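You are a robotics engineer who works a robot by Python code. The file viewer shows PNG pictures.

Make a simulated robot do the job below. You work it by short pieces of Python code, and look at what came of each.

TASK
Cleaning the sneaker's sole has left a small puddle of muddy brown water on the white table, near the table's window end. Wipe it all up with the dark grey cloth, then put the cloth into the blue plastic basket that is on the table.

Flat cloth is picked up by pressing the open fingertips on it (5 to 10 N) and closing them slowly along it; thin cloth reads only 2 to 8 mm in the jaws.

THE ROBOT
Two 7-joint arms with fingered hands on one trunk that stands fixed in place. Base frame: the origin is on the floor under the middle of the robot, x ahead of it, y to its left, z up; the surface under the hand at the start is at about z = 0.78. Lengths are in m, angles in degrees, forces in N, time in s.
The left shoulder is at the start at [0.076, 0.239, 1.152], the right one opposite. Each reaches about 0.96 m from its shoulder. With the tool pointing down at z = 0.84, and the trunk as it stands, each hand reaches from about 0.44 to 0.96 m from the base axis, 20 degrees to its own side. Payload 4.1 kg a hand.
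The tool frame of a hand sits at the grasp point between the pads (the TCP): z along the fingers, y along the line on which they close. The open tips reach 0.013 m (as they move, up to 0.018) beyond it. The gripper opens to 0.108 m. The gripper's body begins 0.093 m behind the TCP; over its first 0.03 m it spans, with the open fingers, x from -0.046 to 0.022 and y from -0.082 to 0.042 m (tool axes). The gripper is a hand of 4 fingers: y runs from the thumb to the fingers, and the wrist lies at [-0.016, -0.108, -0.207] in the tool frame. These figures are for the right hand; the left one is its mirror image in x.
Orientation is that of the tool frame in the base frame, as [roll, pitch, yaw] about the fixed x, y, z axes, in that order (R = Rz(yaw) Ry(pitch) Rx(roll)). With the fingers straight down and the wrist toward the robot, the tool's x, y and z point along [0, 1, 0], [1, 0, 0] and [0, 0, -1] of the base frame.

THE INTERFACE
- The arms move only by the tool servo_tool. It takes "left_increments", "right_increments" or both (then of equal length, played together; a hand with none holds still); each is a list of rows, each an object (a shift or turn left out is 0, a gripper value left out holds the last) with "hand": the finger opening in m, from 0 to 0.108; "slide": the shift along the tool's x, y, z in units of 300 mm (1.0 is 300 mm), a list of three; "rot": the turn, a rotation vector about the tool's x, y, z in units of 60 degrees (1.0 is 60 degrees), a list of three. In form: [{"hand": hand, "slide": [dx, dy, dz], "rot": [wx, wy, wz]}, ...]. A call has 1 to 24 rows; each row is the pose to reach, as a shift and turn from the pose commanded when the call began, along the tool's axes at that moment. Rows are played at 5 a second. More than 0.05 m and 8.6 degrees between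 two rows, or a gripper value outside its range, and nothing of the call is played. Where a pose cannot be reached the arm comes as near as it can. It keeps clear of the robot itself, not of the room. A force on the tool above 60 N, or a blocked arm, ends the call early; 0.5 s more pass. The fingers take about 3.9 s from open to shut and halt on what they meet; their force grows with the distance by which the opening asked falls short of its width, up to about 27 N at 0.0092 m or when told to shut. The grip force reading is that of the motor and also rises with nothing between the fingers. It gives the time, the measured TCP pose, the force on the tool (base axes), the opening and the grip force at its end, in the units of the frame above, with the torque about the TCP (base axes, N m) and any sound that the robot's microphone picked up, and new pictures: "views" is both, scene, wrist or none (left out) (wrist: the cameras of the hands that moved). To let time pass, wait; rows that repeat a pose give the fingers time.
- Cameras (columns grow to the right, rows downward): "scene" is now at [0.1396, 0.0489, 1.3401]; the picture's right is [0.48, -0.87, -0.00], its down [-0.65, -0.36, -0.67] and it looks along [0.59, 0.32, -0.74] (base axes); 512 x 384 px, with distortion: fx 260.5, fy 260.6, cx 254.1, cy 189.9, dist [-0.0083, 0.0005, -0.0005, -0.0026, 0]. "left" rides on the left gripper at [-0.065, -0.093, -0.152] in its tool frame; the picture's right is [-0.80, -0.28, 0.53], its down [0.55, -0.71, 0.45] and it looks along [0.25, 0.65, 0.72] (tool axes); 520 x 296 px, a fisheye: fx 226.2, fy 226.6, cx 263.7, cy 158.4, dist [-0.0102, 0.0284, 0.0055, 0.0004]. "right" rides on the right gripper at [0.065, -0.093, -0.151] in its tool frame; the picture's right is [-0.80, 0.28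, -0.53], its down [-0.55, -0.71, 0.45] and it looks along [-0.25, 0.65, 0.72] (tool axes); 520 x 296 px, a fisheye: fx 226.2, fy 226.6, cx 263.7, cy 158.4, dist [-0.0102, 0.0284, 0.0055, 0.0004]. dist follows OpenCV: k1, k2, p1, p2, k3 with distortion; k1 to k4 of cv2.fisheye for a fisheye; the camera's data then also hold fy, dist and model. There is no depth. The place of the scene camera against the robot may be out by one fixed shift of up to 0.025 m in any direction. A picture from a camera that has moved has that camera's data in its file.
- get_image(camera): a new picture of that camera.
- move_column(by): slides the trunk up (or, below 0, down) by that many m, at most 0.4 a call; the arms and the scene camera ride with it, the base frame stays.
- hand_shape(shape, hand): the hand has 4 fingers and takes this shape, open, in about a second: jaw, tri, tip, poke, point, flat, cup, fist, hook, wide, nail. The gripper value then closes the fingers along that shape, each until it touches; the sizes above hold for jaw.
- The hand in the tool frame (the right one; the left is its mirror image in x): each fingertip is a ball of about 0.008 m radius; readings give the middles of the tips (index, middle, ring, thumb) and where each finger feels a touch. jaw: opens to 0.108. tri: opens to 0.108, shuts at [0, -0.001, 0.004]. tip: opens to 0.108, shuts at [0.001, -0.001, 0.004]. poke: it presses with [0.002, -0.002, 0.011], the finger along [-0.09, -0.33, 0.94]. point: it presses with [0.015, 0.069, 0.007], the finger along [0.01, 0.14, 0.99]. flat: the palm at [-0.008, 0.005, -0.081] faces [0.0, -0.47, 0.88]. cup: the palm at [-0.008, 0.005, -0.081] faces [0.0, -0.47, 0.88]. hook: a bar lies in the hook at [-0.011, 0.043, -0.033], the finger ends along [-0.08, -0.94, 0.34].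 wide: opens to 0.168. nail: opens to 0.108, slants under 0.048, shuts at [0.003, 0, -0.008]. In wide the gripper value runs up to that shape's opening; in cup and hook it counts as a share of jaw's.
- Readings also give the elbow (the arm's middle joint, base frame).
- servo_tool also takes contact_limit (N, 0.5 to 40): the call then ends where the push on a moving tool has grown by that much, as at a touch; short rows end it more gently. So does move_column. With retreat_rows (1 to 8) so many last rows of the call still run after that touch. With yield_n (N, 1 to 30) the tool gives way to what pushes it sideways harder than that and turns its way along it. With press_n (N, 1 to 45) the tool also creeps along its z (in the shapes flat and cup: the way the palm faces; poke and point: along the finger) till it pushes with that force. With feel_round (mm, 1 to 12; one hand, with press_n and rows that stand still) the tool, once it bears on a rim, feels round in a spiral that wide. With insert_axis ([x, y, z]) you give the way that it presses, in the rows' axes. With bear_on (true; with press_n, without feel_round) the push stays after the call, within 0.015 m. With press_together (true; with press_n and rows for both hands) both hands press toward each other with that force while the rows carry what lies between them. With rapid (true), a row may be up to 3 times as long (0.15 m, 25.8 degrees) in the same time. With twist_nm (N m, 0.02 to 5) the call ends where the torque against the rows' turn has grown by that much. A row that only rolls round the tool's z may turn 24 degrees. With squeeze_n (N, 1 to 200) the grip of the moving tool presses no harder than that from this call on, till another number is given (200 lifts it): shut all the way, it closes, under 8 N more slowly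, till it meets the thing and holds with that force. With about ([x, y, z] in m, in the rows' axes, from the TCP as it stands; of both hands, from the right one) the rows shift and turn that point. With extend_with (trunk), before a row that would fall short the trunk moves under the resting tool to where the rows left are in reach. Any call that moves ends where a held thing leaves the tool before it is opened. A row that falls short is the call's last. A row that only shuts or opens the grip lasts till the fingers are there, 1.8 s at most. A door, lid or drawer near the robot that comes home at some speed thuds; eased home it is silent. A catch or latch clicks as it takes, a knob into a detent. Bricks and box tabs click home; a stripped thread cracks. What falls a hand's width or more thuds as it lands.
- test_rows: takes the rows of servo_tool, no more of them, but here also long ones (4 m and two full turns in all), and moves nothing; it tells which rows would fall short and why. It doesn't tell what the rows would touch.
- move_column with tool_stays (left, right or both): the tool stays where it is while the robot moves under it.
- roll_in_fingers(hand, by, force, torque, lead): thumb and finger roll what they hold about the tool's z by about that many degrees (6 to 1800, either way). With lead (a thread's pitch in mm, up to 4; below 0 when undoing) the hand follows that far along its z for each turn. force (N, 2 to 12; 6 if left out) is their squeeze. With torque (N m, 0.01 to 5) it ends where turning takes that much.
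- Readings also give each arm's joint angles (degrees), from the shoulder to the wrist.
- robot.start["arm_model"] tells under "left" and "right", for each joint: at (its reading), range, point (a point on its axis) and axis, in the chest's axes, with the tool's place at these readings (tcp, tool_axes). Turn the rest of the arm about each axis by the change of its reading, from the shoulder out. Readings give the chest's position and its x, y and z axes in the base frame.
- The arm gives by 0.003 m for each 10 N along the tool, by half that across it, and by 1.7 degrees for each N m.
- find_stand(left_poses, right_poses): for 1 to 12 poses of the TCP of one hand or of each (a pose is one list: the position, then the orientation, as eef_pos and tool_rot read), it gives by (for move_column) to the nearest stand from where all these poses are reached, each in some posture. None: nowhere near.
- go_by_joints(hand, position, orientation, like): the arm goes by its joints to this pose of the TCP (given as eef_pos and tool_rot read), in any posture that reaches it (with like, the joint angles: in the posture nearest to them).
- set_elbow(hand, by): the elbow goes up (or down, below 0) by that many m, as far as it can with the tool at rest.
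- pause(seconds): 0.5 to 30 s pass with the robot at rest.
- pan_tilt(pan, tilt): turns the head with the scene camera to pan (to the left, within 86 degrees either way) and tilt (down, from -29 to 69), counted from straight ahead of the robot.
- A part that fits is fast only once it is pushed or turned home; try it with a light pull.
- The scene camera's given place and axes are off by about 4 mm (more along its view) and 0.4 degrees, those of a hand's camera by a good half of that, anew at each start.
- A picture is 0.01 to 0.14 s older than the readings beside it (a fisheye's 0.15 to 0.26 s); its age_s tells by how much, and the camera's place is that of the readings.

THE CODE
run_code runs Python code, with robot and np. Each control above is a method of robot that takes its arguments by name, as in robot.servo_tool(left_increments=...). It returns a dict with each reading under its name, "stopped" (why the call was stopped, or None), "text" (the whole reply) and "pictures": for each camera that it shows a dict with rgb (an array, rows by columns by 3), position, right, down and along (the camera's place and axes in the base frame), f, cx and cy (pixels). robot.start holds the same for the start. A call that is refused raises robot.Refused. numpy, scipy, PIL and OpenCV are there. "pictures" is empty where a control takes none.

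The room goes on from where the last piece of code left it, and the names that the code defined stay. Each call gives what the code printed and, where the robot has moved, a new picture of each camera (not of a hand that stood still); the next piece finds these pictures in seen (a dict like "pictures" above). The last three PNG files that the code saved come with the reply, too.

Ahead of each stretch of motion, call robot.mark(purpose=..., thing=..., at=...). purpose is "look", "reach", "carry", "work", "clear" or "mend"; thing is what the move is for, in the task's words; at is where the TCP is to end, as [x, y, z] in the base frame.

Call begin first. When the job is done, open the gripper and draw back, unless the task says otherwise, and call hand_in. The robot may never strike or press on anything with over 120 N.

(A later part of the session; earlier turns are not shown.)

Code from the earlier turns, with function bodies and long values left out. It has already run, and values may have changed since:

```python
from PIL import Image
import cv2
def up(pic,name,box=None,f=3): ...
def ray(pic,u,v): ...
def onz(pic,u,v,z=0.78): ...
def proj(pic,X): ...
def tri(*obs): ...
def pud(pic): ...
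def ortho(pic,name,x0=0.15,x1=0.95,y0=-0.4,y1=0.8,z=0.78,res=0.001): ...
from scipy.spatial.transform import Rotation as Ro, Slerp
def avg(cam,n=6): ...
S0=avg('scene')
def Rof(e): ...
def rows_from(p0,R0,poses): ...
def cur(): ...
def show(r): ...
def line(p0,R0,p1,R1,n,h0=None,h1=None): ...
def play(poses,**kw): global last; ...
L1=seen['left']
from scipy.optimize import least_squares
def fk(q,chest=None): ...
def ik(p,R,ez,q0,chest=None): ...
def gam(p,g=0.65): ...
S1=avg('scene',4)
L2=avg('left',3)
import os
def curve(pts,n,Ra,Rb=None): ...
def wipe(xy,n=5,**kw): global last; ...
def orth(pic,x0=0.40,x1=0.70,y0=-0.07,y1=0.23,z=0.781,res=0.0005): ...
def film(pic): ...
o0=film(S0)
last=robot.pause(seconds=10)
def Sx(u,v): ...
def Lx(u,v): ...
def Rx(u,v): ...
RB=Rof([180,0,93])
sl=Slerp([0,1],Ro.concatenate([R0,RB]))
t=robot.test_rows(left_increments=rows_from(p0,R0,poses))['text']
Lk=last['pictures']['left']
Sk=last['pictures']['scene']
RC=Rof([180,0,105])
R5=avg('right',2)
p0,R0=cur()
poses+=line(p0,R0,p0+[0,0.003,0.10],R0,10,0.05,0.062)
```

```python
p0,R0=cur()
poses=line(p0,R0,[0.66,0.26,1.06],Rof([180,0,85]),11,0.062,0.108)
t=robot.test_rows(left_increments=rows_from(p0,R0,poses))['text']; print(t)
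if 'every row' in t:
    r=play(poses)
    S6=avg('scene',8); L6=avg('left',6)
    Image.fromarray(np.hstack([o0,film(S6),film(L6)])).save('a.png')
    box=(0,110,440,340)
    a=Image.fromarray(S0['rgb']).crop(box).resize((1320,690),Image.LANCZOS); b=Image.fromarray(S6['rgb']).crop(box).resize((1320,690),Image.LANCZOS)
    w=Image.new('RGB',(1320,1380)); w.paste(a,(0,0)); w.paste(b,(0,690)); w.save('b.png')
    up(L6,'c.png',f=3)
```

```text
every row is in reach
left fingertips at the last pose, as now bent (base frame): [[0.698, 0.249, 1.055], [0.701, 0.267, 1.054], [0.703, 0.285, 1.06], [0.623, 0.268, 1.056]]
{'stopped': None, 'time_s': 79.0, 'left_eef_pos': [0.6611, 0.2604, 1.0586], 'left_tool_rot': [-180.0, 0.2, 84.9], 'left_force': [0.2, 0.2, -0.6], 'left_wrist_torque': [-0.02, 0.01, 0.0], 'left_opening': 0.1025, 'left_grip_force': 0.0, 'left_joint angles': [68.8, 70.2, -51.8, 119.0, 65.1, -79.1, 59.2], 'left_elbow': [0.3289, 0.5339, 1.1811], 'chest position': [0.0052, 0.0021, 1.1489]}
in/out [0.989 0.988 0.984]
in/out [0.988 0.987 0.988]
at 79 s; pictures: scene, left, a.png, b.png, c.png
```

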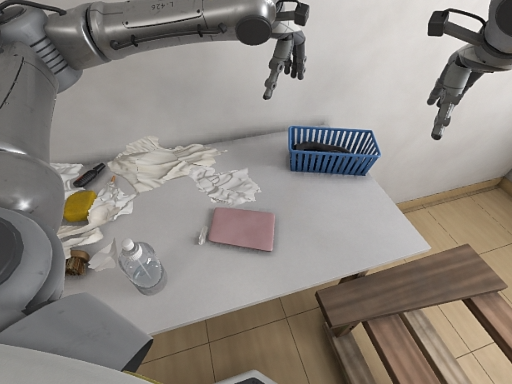

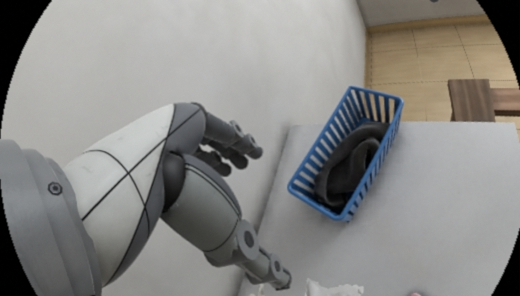

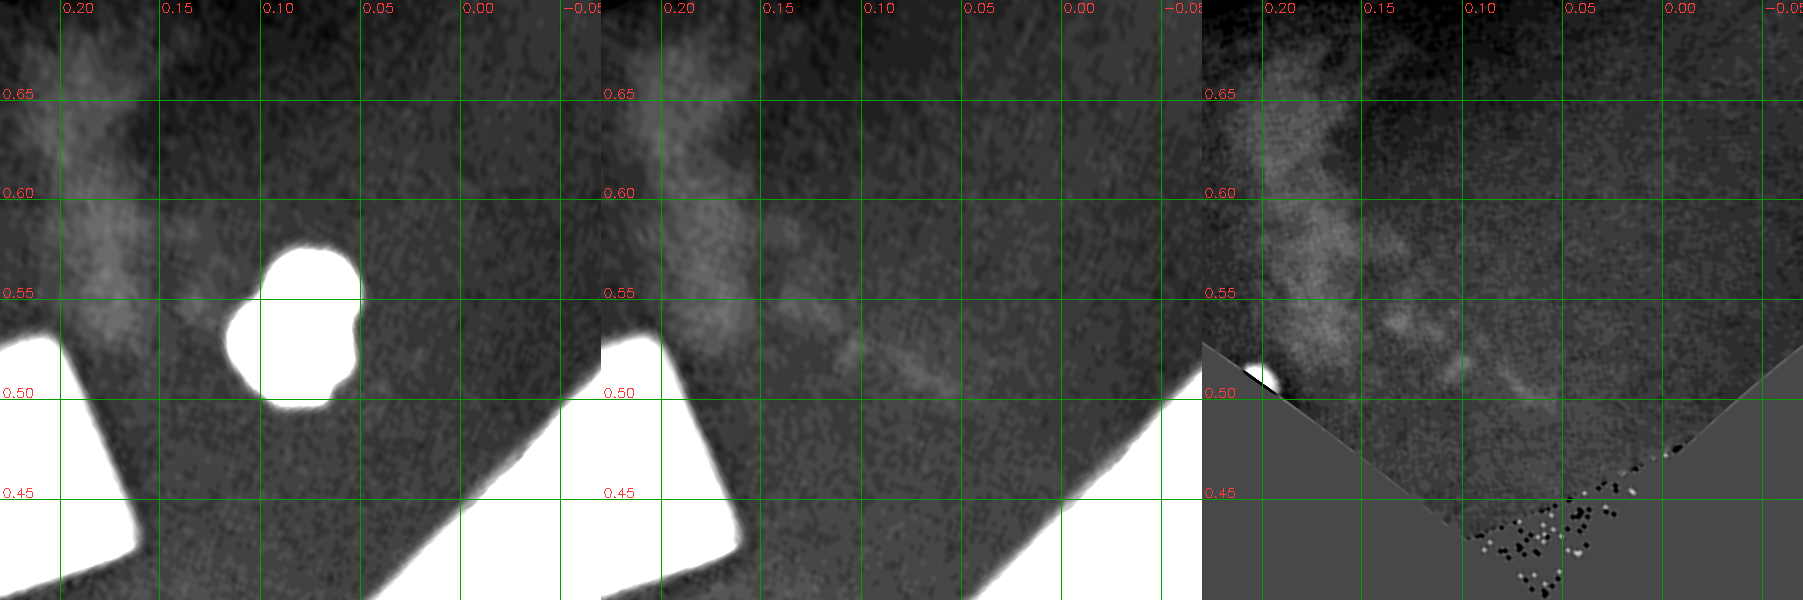

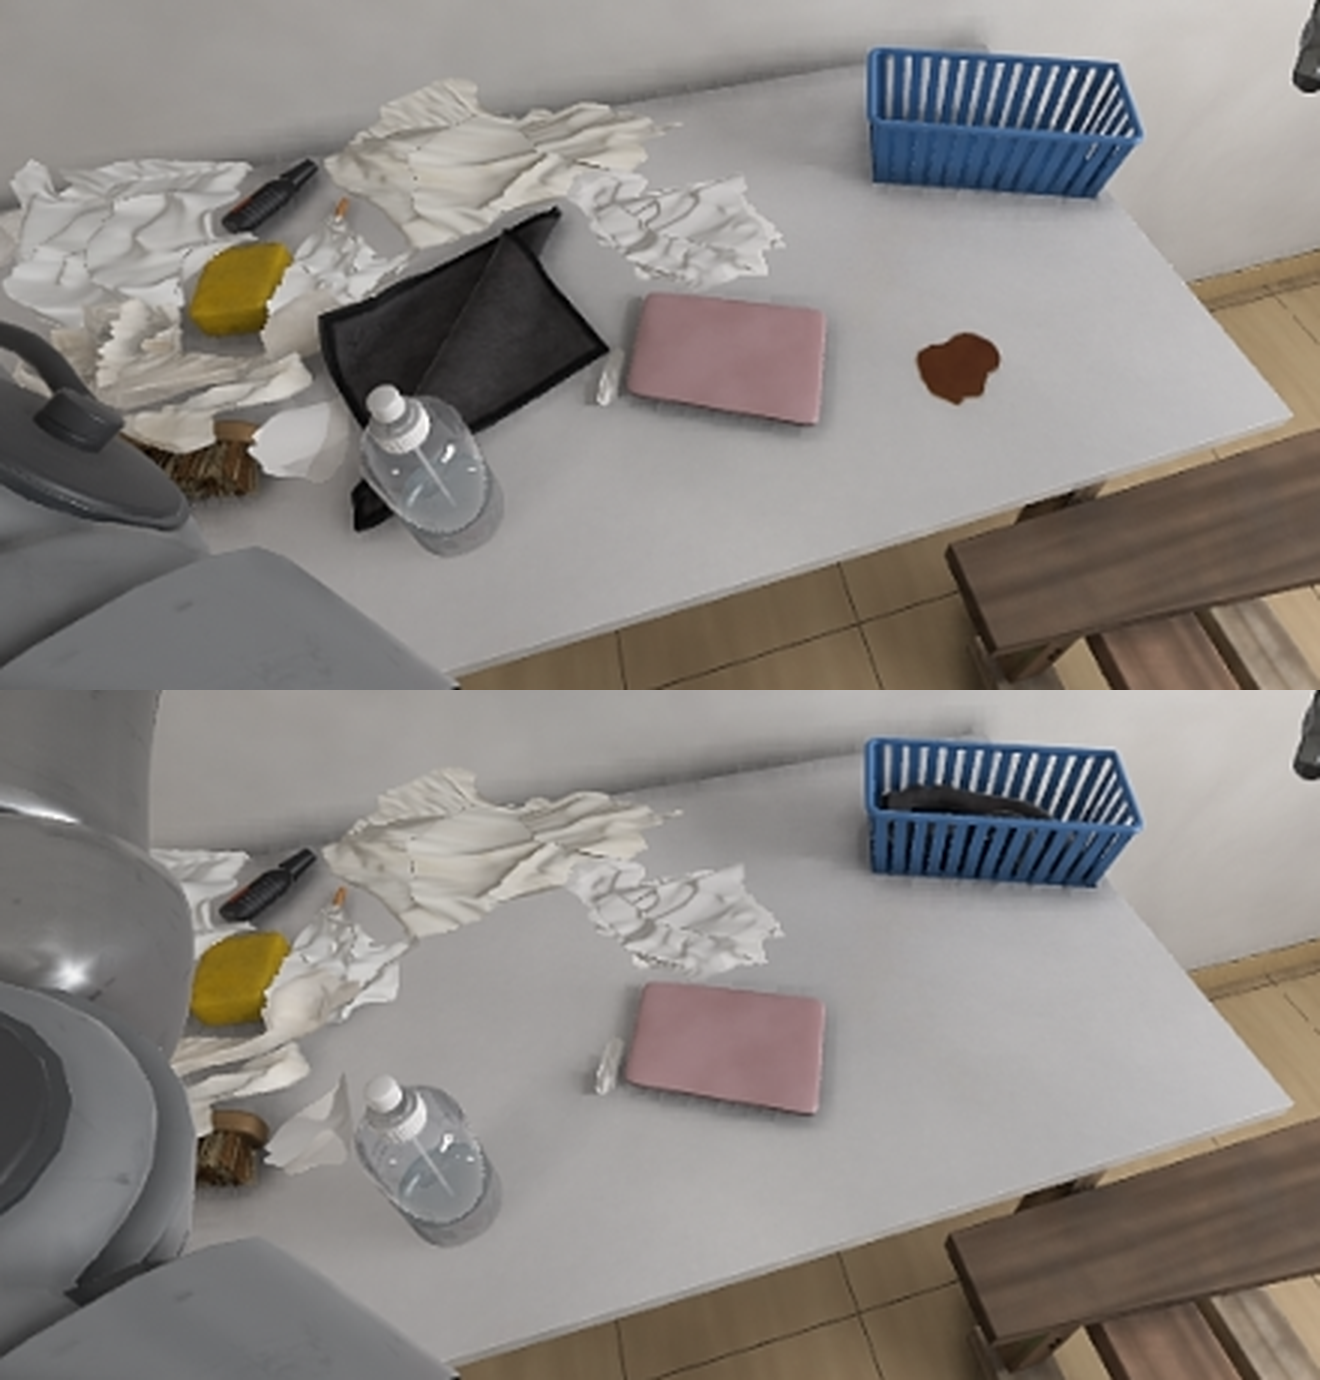

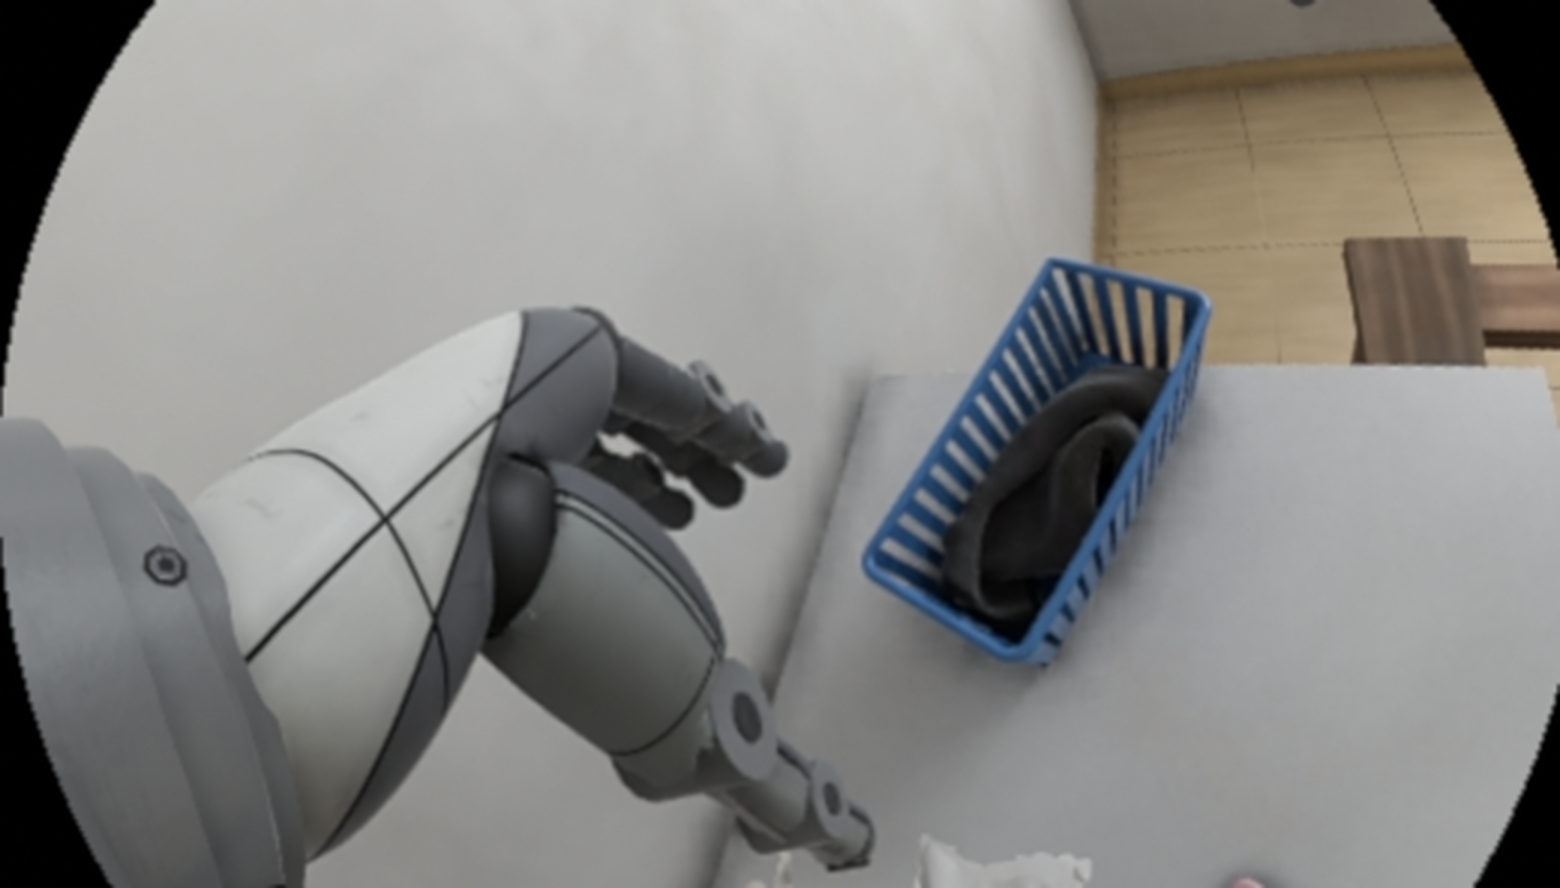

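```python
def st(p,box,f):
    a=p['rgb'][box[1]:box[3],box[0]:box[2]].astype(float); a=np.clip((a-70)/(200-70),0,1)*255
    return Image.fromarray(a.astype(np.uint8)).resize(((box[2]-box[0])*f,(box[3]-box[1])*f),Image.BICUBIC)
w=Image.new('RGB',(1600,800)); w.paste(st(S0,(75,230,125,280),16),(0,0)); w.paste(st(S1,(75,230,125,280),16),(800,0)); w.save('a.png')
w=Image.new('RGB',(1650,800)); w.paste(st(L1,(390,205,470,285),10),(0,0)); w.paste(st(L2,(355,185,495,296),6),(805,0)); w.save('b.png')
```

```text
at 79 s; pictures: a.png, b.png
```

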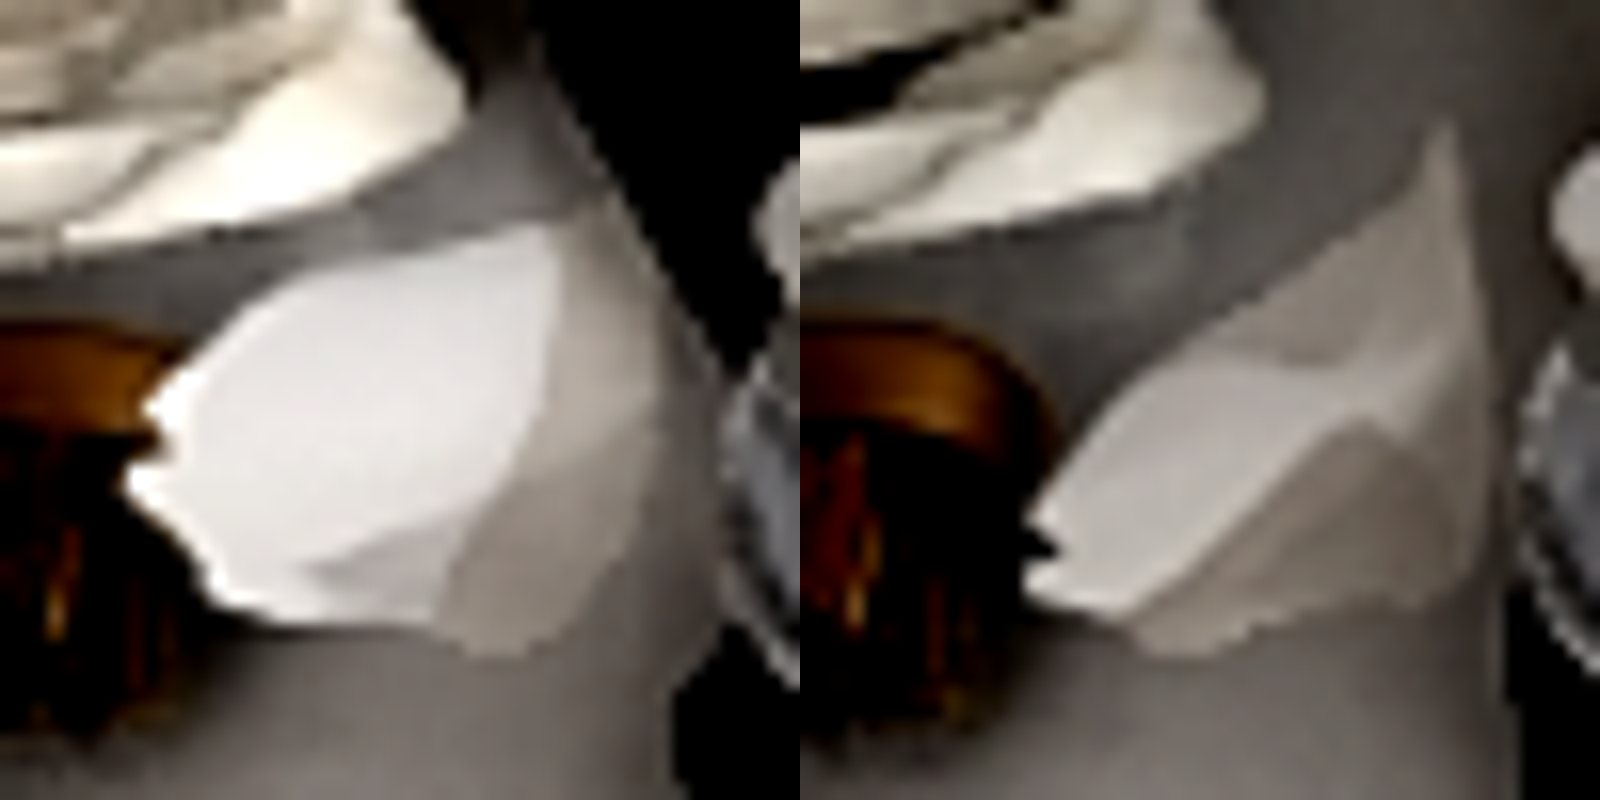

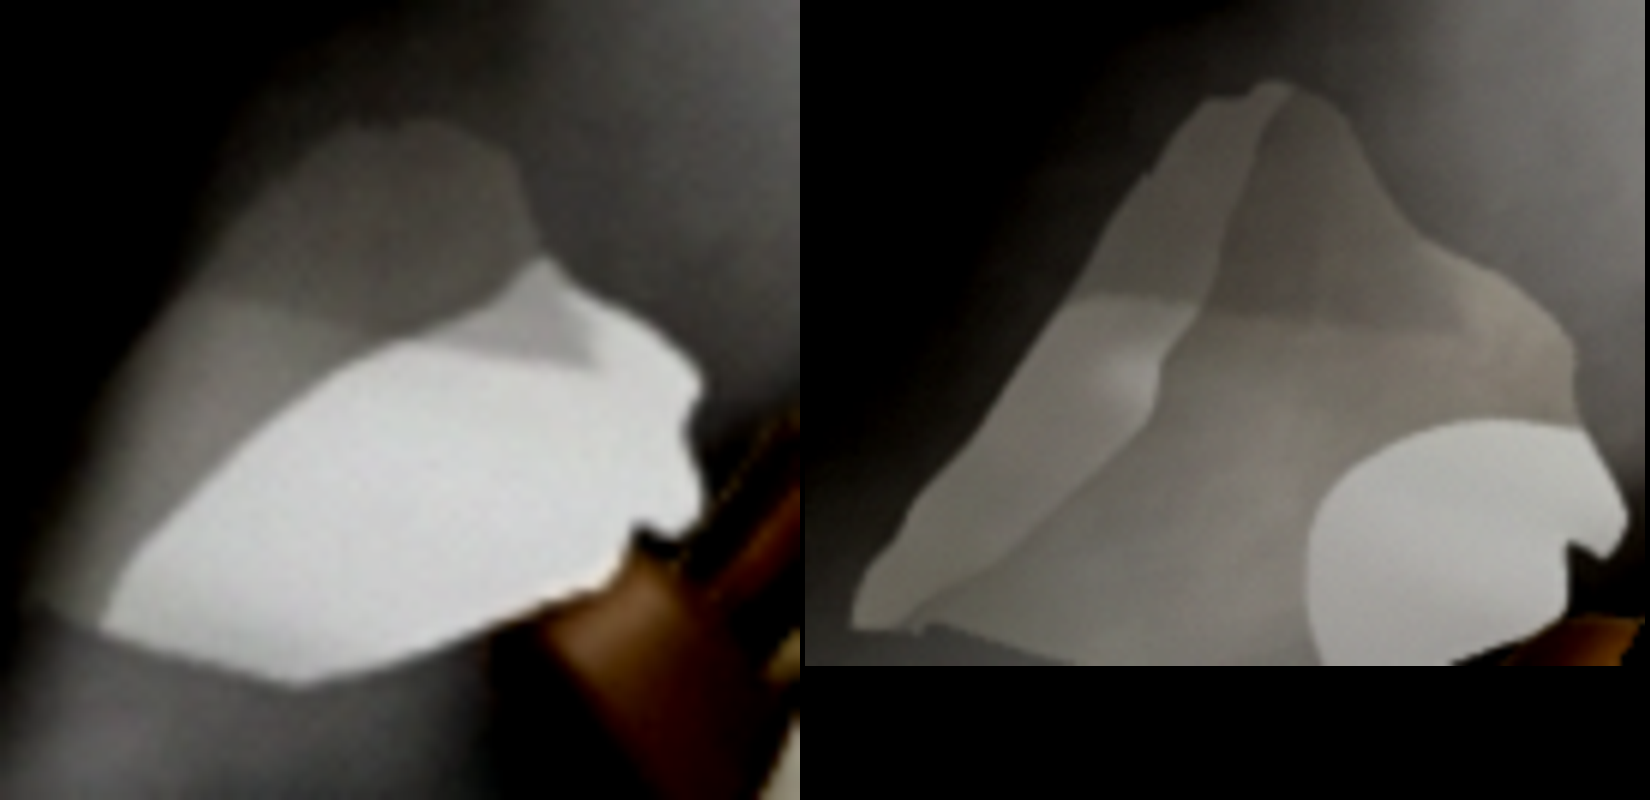

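```python
def a0(u,v): return (S0,75+u/16-.5,230+v/16-.5)
def a1(u,v): return (S1,75+(u-800)/16-.5,230+v/16-.5)
def b0(u,v): return (L1,390+u/10-.5,205+v/10-.5)
def b1(u,v): return (L2,355+(u-805)/6-.5,185+v/6-.5)
A=[tri(a0(172,455),b0(638,525)),tri(a0(605,190),b0(25,600)),tri(a0(500,658),b0(430,120)),tri(a0(215,600),b0(700,375)),tri(a0(660,420),b0(185,297))]
Bq=[tri(a1(1062,548),b1(1568,543)),tri(a1(1442,120),b1(852,625)),tri(a1(1440,598),b1(1285,84)),tri(a1(1160,655),b1(1574,352)),tri(a1(1478,335),b1(1070,297))]
print(A);print(Bq)
X=np.array([a[0] for a in A]);Y=np.array([b[0] for b in Bq])
Rk,rs=Ro.align_vectors(Y-Y.mean(0),X-X.mean(0)); print('turn',np.degrees(Rk.magnitude()),Rk.as_rotvec(degrees=True),rs,'shift',Y.mean(0)-X.mean(0))
```

```text
[(array([0.1988, 0.5033, 0.8163]), [0.0012, 0.0012]), (array([0.2607, 0.5062, 0.7914]), [0.0003, 0.0003]), (array([0.2083, 0.4583, 0.7899]), [0.0063, 0.0063]), (array([0.1888, 0.4889, 0.8054]), [0.0015, 0.0015]), (array([0.2413, 0.4736, 0.7845]), [0.0017, 0.0017])]
[(array([0.1974, 0.4974, 0.7947]), [0.0016, 0.0016]), (array([0.2692, 0.5027, 0.8003]), [0.0003, 0.0003]), (array([0.2205, 0.4485, 0.79  ]), [0.0035, 0.0035]), (array([0.1935, 0.4786, 0.7871]), [0.0009, 0.0009]), (array([0.248 , 0.4704, 0.799 ]), [0.001, 0.001])]
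turn 33.69562960354675 [-18.45556953 -27.74117366   5.02142329] 0.0072448248379716 shift [ 0.00614 -0.00654 -0.00328]
at 79 s; pictures: none, as the robot has not moved
```

```python
print(sorted(os.listdir('.')))
```

```text
['.link', '.mark', '.new', '.shown', 'a.png', 'b.png', 'c.png', 'now.json', 'pics', 'printed.txt']
at 79 s; pictures: none, as the robot has not moved
```

```python
f=sorted(os.listdir('pics')); print(len(f),f[:200])
```

```text
292 ['000_left.json', '000_left.png', '000_right.json', '000_right.png', '000_scene.json', '000_scene.png', '001_left.json', '001_left.png', '001_right.json', '001_right.png', '001_scene.json', '001_scene.png', '002_scene.json', '002_scene.png', '003_scene.json', '003_scene.png', '004_scene.json', '004_scene.png', '005_scene.json', '005_scene.png', '006_scene.json', '006_scene.png', '007_scene.json', '007_scene.png', '012_left.json', '012_left.png', '012_right.json', '012_right.png', '012_scene.json', '012_scene.png', '014_left.json', '014_left.png', '014_right.json', '014_right.png', '014_scene.json', '014_scene.png', '017_left.json', '017_left.png', '017_right.json', '017_right.png', '017_scene.json', '017_scene.png', '019_left.json', '019_left.png', '019_right.json', '019_right.png', '019_scene.json', '019_scene.png', '020_left.json', '020_left.png', '020_scene.json', '020_scene.png', '021_left.json', '021_left.png', '021_right.json', '021_right.png', '021_scene.json', '021_scene.png', '022_scene.json', '022_scene.png', '023_scene.json', '023_scene.png', '024_scene.json', '024_scene.png', '025_scene.json', '025_scene.png', '026_left.json', '026_left.png', '027_left.json', '027_left.png', '028_left.json', '028_left.png', '029_left.json', '029_left.png', '029_scene.json', '029_scene.png', '030_left.json', '030_left.png',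 '030_right.json', '030_right.png', '030_scene.json', '030_scene.png', '032_left.json', '032_left.png', '032_scene.json', '032_scene.png', '033_left.json', '033_left.png', '033_right.json', '033_right.png', '033_scene.json', '033_scene.png', '035_left.json', '035_left.png', '035_scene.json', '035_scene.png', '036_left.json', '036_left.png', '036_right.json', '036_right.png', '036_scene.json', '036_scene.png', '037_left.json', '037_left.png', '037_scene.json', '037_scene.png', '038_left.json', '038_left.png', '038_right.json', '038_right.png', '038_scene.json', '038_scene.png', '041_left.json', '041_left.png', '041_scene.json', '041_scene.png', '042_scene.json', '042_scene.png', '043_scene.json', '043_scene.png', '044_scene.json', '044_scene.png', '045_scene.json', '045_scene.png', '046_scene.json', '046_scene.png', '047_scene.json', '047_scene.png', '048_right.json', '048_right.png', '049_right.json', '049_right.png', '050_right.json', '050_right.png', '051_right.json', '051_right.png', '052_left.json', '052_left.png', '052_right.json', '052_right.png', '052_scene.json', '052_scene.png', '053_left.json', '053_left.png', '054_left.json', '054_left.png', '055_left.json', '055_left.png', '056_left.json', '056_left.png', '057_left.json', '057_left.png', '058_left.json', '058_left.png', '059_scene.json', '059_scene.png', '060_scene.json', '060_scene.png', '061_scene.json', '061_scene.png', '062_scene.json', '062_scene.png', '063_scene.json', '063_scene.png', '064_scene.json', '064_scene.png', '065_scene.json', '065_scene.png', '066_scene.json', '066_scene.png', '067_scene.json', '067_scene.png', '068_scene.json', '068_scene.png', '069_scene.json', '069_scene.png', '071_scene.json', '071_scene.png', '072_scene.json', '072_scene.png', '073_scene.json', '073_scene.png', '074_scene.json',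 '074_scene.png', '075_scene.json', '075_scene.png', '076_scene.json', '076_scene.png', '077_scene.json', '077_scene.png', '078_scene.json', '078_scene.png', '079_scene.json', '079_scene.png', '080_scene.json', '080_scene.png', '081_left.json', '081_left.png', '081_right.json', '081_right.png']
at 79 s; pictures: none, as the robot has not moved
```

```python
import json
def load(n):
    d=json.load(open('pics/%s.json'%n)); p={k:(np.array(v) if isinstance(v,list) else v) for k,v in d.items()}
    p['rgb']=np.array(Image.open('pics/%s.png'%n).convert('RGB')); return p
V={n:load(n+'_left') for n in ('012','017','019','021','030')}
print({k:v for k,v in V['019'].items() if k!='rgb'})
Xc=np.array([0.225,0.485,0.795])
def virt(p,half=0.06,N=600):
    al=Xc-p['position']; D=np.linalg.norm(al); al/=D
    rt=np.array([0,-1.,0]); rt-=al*(rt@al); rt/=np.linalg.norm(rt); dn=np.cross(al,rt)
    f=N/2/half*D; u,v=np.meshgrid(np.arange(N),np.arange(N))
    d=al+((u-N/2)/f)[...,None]*rt+((v-N/2)/f)[...,None]*dn
    uv=proj(p,p['position']+d.reshape(-1,3)).reshape(N,N,2).astype(np.float32)
    im=cv2.remap(p['rgb'].astype(np.float32),uv[...,0],uv[...,1],cv2.INTER_CUBIC)
    im=(np.clip((im-60)/(170-60),0,1)*255).astype(np.uint8)
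    return dict(rgb=im,position=p['position'],right=rt,down=dn,along=al,f=f,fy=f,cx=N/2,cy=N/2,dist=np.zeros(5),model='radial')
VB=[virt(V['012']),virt(V['019']),virt(S0)]; VA=[virt(V['030']),virt(L2),virt(S1)]
Image.fromarray(np.vstack([np.hstack([v['rgb'] for v in VB]),np.hstack([v['rgb'] for v in VA])])).save('a.png')
```

```text
{'position': array([0.2478, 0.4933, 0.9448]), 'right': array([-0.8307, -0.1546, -0.5348]), 'down': array([ 0.1246,  0.8846, -0.4494]), 'along': array([ 0.5426, -0.44  , -0.7155]), 'f': 226.2, 'cx': 263.7, 'cy': 158.4, 'fy': 226.6, 'dist': array([-0.0102,  0.0284,  0.0055,  0.0004]), 'model': 'fisheye', 'age_s': 0.186}
at 79 s; pictures: a.png
```

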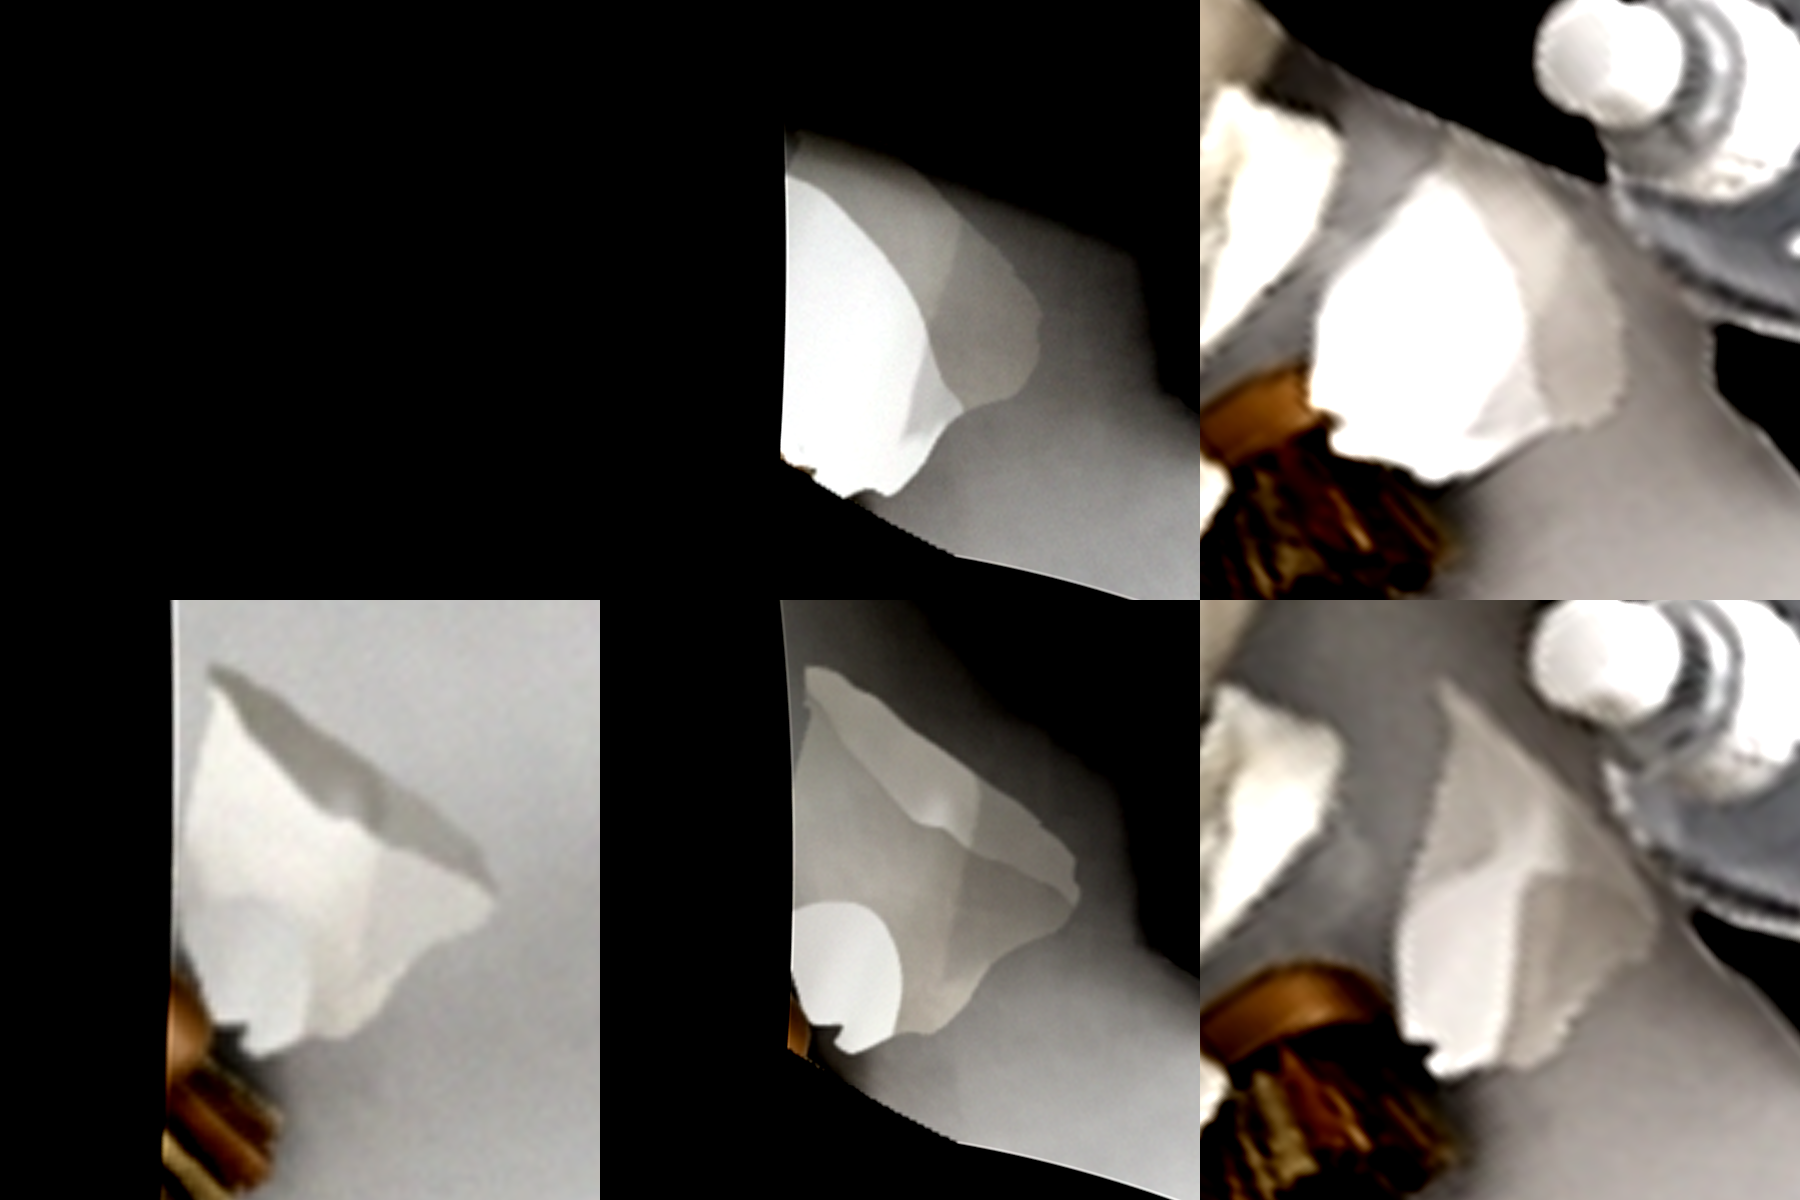

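```python
def vb1(u,v): return (VB[1],u-600,v)
def vb2(u,v): return (VB[2],u-1200,v)
def va0(u,v): return (VA[0],u,v-600)
def va1(u,v): return (VA[1],u-600,v-600)
def va2(u,v): return (VA[2],u-1200,v-600)
F={
'notch':([vb1(814,468),vb2(1338,420),b0(638,525)],[va1(841,1026),va2(1437,1047),va0(247,1022)]),
'ntip':([vb1(843,497),vb2(1338,450),b0(700,510)],[va1(853,1053),va2(1440,1078),va0(260,1056)]),
'corner':([vb1(892,494),vb2(1432,484),b0(700,375)],[va1(932,1033),va2(1528,1068),va0(352,1037)]),
'vertex':([vb1(900,442),vb2(1468,435),b0(600,368)],[va1(938,990)]),
'concave':([vb1(962,410),vb2(1550,425),b0(545,258)],[va1(990,965),va2(1595,990),va0(415,955)]),
'edge':([vb1(962,215),vb2(1580,235),b0(185,297)],[va1(978,772),va2(1565,800),va0(378,775)]),
'tip':([vb1(800,132),vb2(1450,130),b0(25,600)],[va1(806,667),va2(1442,680),va0(208,664)]),
}
keys=list(F)
def fit(keys):
    X0=np.array([tri(*F[k][0])[0] for k in keys])
    def res(x):
        R=Ro.from_rotvec(x[:3]); X=x[6:].reshape(-1,3); Y=R.apply(X-Xc)+Xc+x[3:6]; o=[]
        for i,k in enumerate(keys):
            for Z,obs in ((X[i],F[k][0]),(Y[i],F[k][1])):
                for pic,u,v in obs:
                    c,d=ray(pic,u,v); o+=list(np.cross(Z-c,d))
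        return np.array(o)
    o=least_squares(res,np.r_[np.zeros(6),X0.ravel()],loss='soft_l1',f_scale=0.001); return o
o=fit(keys); print(np.degrees(np.linalg.norm(o.x[:3])),np.degrees(o.x[:3]),o.x[3:6],o.fun.std()); 
X=o.x[6:].reshape(-1,3); print(X.round(4)); print((Ro.from_rotvec(o.x[:3]).apply(X-Xc)+Xc+o.x[3:6]).round(4))
for k in keys:
    oo=fit([j for j in keys if j!=k]); print('without',k,round(np.degrees(np.linalg.norm(oo.x[:3])),1))
up(gam(L1),'a.png',(380,195,520,296),10); up(V['030'],'b.png',(390,230,500,296),12); up(gam(V['017']),'c.png',(370,195,520,296),10)
```

```text
33.18512112765996 [-17.44427967 -27.61782459   5.84851569] [ 0.00642417 -0.0055965   0.00083303] 0.0013949369497711275
[[0.1981 0.5025 0.8149]
 [0.1926 0.5006 0.817 ]
 [0.1881 0.4873 0.8052]
 [0.1975 0.4854 0.8003]
 [0.201  0.4726 0.7939]
 [0.2409 0.4737 0.7858]
 [0.2624 0.5062 0.7843]]
[[0.1979 0.4968 0.7952]
 [0.1921 0.4946 0.7952]
 [0.194  0.478  0.7874]
 [0.2047 0.4766 0.7881]
 [0.2111 0.4633 0.7882]
 [0.25   0.4689 0.7986]
 [0.269  0.503  0.7967]]
without notch 30.5
without ntip 32.6
without corner 32.4
without vertex 33.0
without concave 33.4
without edge 38.5
without tip 35.3
at 79 s; pictures: a.png, b.png, c.png
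```

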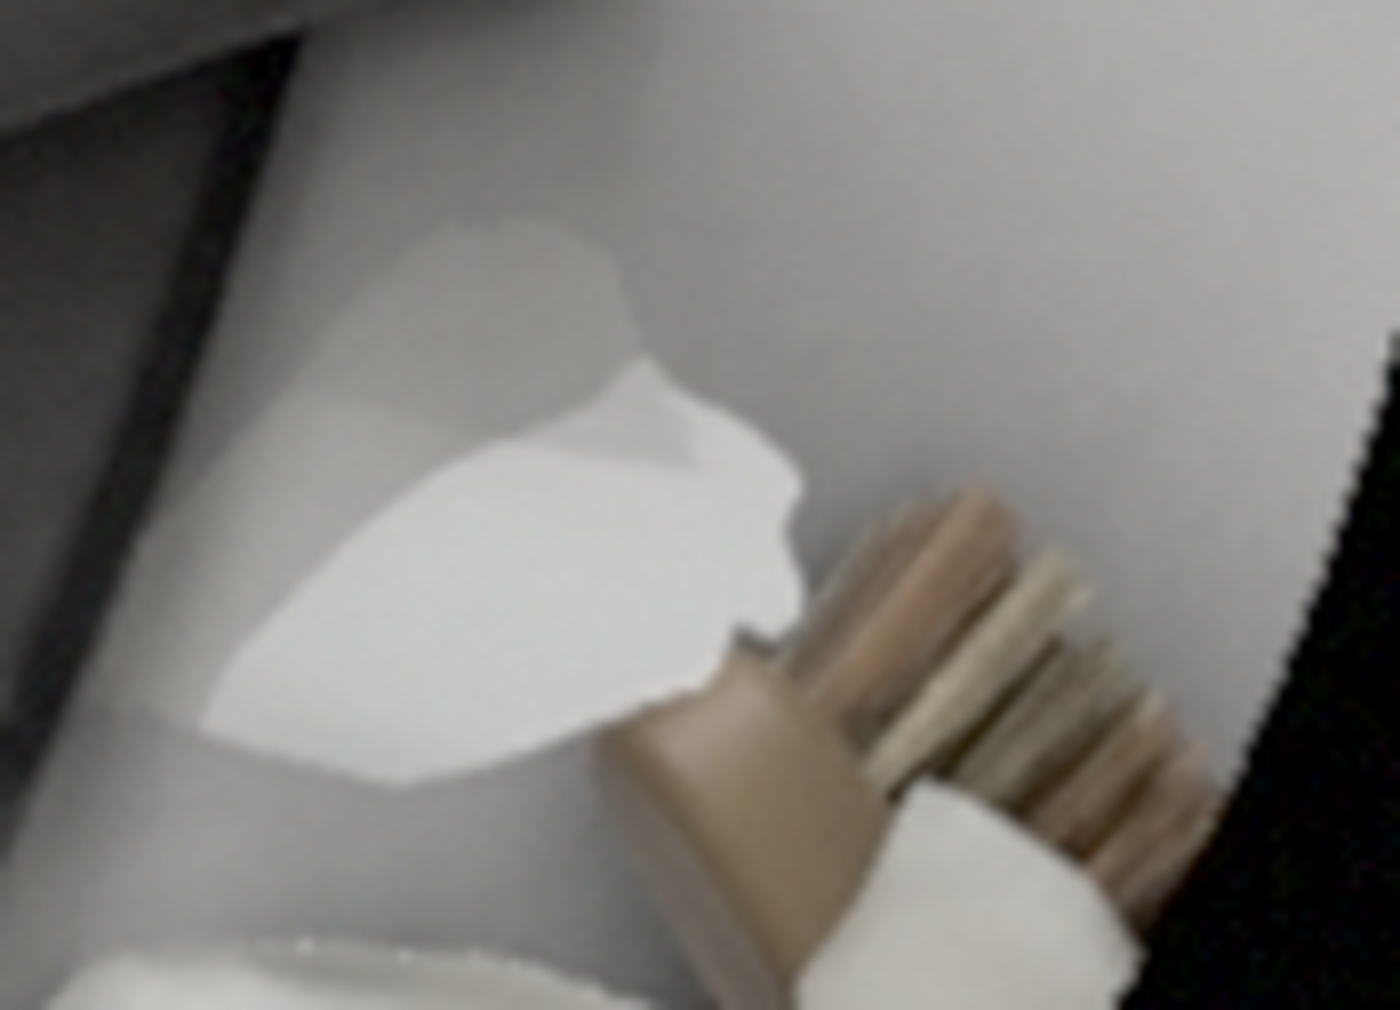

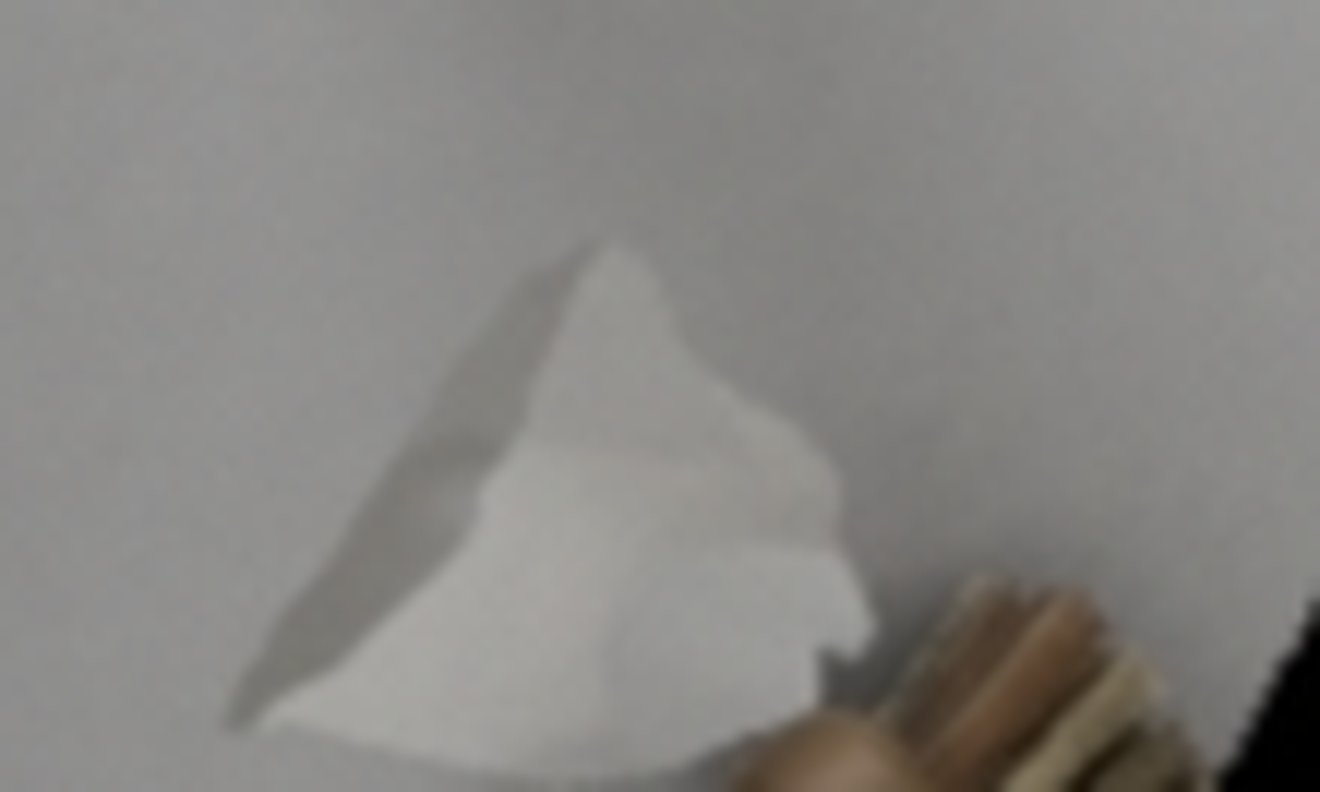

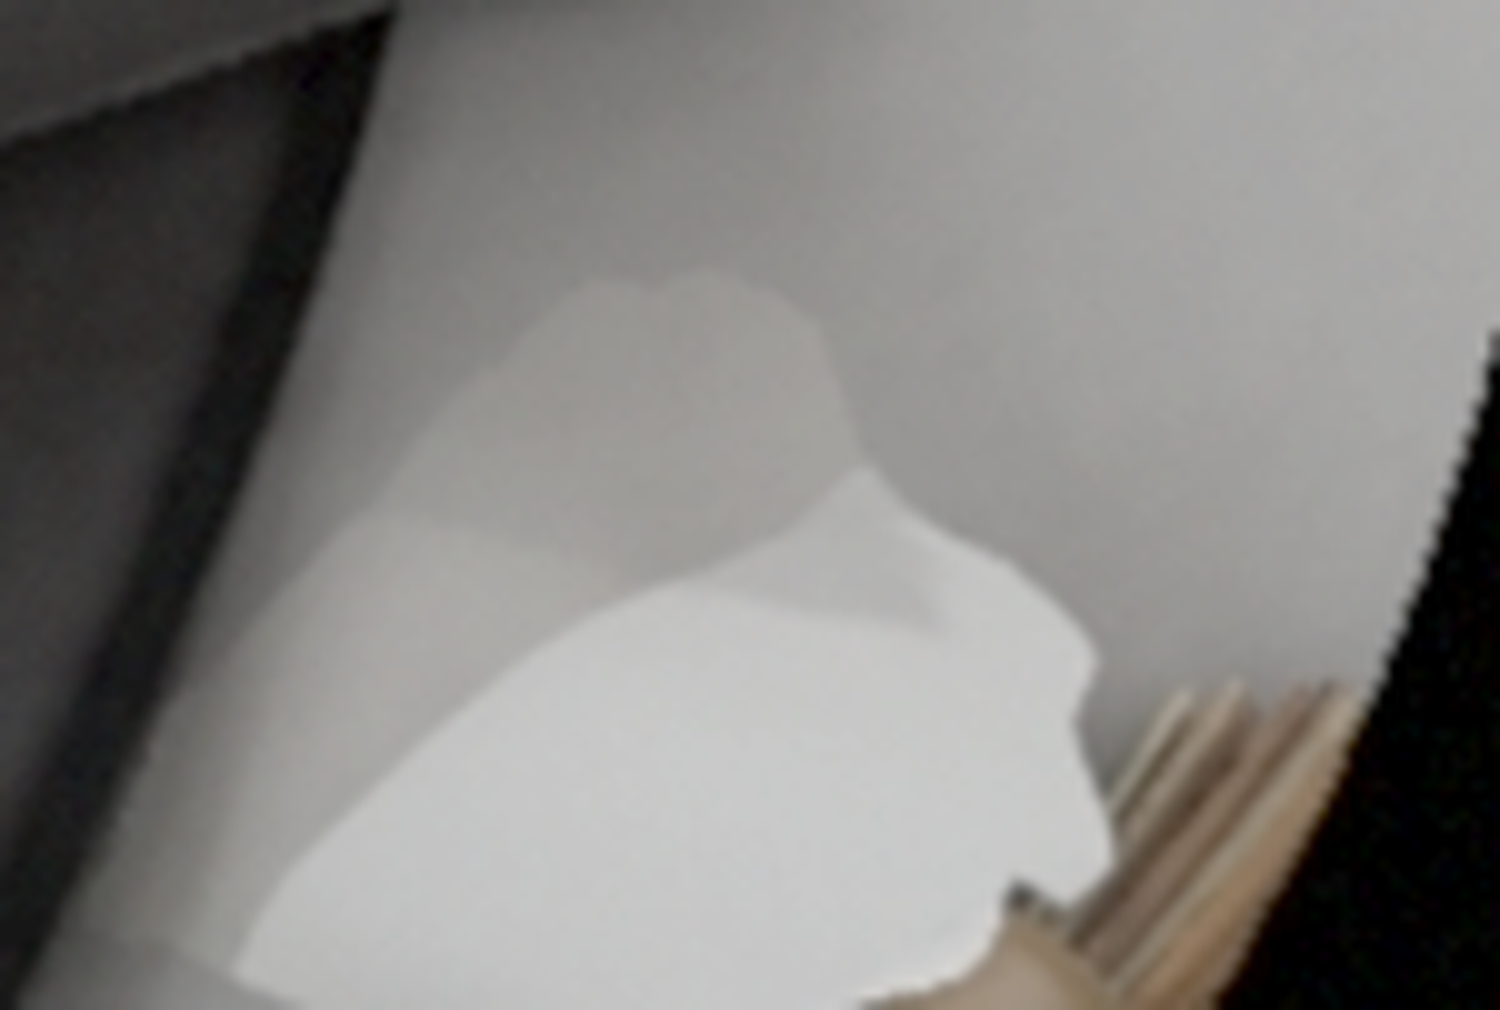

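```python
last=robot.pause(seconds=0.5) if False else last
p0,R0=cur()
U=np.array([0.846,-0.533,0])
for yaw in (10,0,-10,-20,-32):
    R=Rof([180,0,yaw]); sl=Slerp([0,1],Ro.concatenate([R0,R]))
    poses=[([0.47,0.40,1.05],sl(0.5)),([0.28,0.475,1.0],R),([0.248,0.472,0.9],R),([0.248,0.472,0.793],R),([0.233,0.481,0.793],R)]
    print(yaw,robot.test_rows(left_increments=rows_from(p0,R0,poses))['text'].split('\n')[0])
    x,e=ik(np.array([0.248,0.472,0.793]),R,1.08,np.array([-32.7,75.9,13.6,129.6,96.4,-52.9,-80])); print('  ',x.round(0),fk(x)[2][3].round(3))
for n,obs in {'crease mid':[va1(972,845),va0(380,838),va2(1555,878)],'right corner':[va1(1078,897),va0(497,900),va2(1652,940)],'edge':F['edge'][1],'tip':F['tip'][1],'corner':F['corner'][1]}.items():
    X,e=tri(*obs); print(n,X,e,'u',round((X-Xc)@U,4))
```

```text
10 every row is in reach
   [-46.  69.  28. 130. 107. -71. -73.] [-0.089  0.585  1.08 ]
0 every row is in reach
   [-43.  71.  26. 128. 109. -76. -80.] [-0.07   0.593  1.08 ]
-10 every row is in reach
   [-39.  73.  23. 127. 110. -81. -87.] [-0.051  0.599  1.08 ]
-20 every row is in reach
   [-35.  74.  19. 127. 110. -85. -93.] [-0.032  0.605  1.08 ]
-32 every row is in reach
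   [ -31.   76.   15.  127.  110.  -91. -100.] [-0.011  0.609  1.08 ]
crease mid [0.2342 0.4706 0.7936] [0.0017, 0.0034, 0.005] u 0.0155
right corner [0.2223 0.4473 0.7909] [0.0027, 0.0028, 0.005] u 0.0178
edge [0.2485 0.4702 0.7948] [0.0019, 0.0035, 0.0017] u 0.0278
tip [0.2705 0.503  0.7976] [0.0012, 0.0007, 0.0017] u 0.0289
corner [0.1941 0.4766 0.7891] [0.0013, 0.0025, 0.0023] u -0.0217
at 79 s; pictures: scene
```

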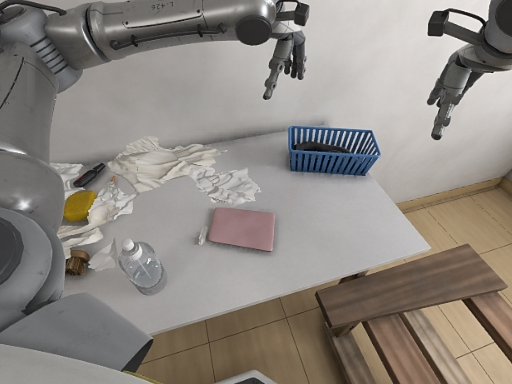

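```python
robot.mark(purpose='mend',thing='paper scrap that lay against the dark grey cloth',at=[0.234,0.480,0.793])
last=robot.hand_shape(shape='poke',hand='left'); print(last['left_fingertips'],last['left_opening'])
p0,R0=cur(); RP=Rof([180,0,-20])
poses=curve([p0,[0.46,0.42,1.055],[0.29,0.482,1.01],[0.255,0.478,0.95],[0.25,0.474,0.875]],24,R0,RP)
t=robot.test_rows(left_increments=rows_from(p0,R0,poses))['text']; print(t)
if 'every row' in t:
    r=play(poses,views='both'); print(last['left_fingertips'])
    L7=avg('left',4); S7=avg('scene',4)
    up(gam(L7),'a.png',f=3); up(gam(S7),'b.png',(20,140,200,310),6)
```

```text
[[0.0034, 0.035, 0.0072], [0.0105, -0.0035, -0.0444], [0.0268, -0.0069, -0.0569], [-0.0085, 0.0291, -0.0126]] 0.0
every row is in reach
left fingertips at the last pose, as now bent (base frame): [[0.242, 0.443, 0.869], [0.262, 0.477, 0.921], [0.279, 0.474, 0.932], [0.233, 0.452, 0.889]]
{'stopped': None, 'time_s': 85.7, 'left_eef_pos': [0.2519, 0.4761, 0.8754], 'left_tool_rot': [180.0, 0.0, -20.2], 'left_force': [-0.7, 0.2, -0.1], 'left_wrist_torque': [0.01, 0.0, -0.01], 'left_opening': 0.0, 'left_grip_force': 0.0, 'left_joint angles': [48.3, 121.1, -78.4, 130.8, 138.5, -61.5, -112.5], 'left_elbow': [0.043, 0.5874, 1.3131], 'chest position': [0.0027, 0.0023, 1.1478]}
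[[-0.0014, 0.0049, 0.0022], [0.0106, -0.0041, -0.0512], [0.027, -0.0079, -0.0592], [-0.0061, -0.0027, -0.0435]]
at 86 s; pictures: scene, left, a.png, b.png
```

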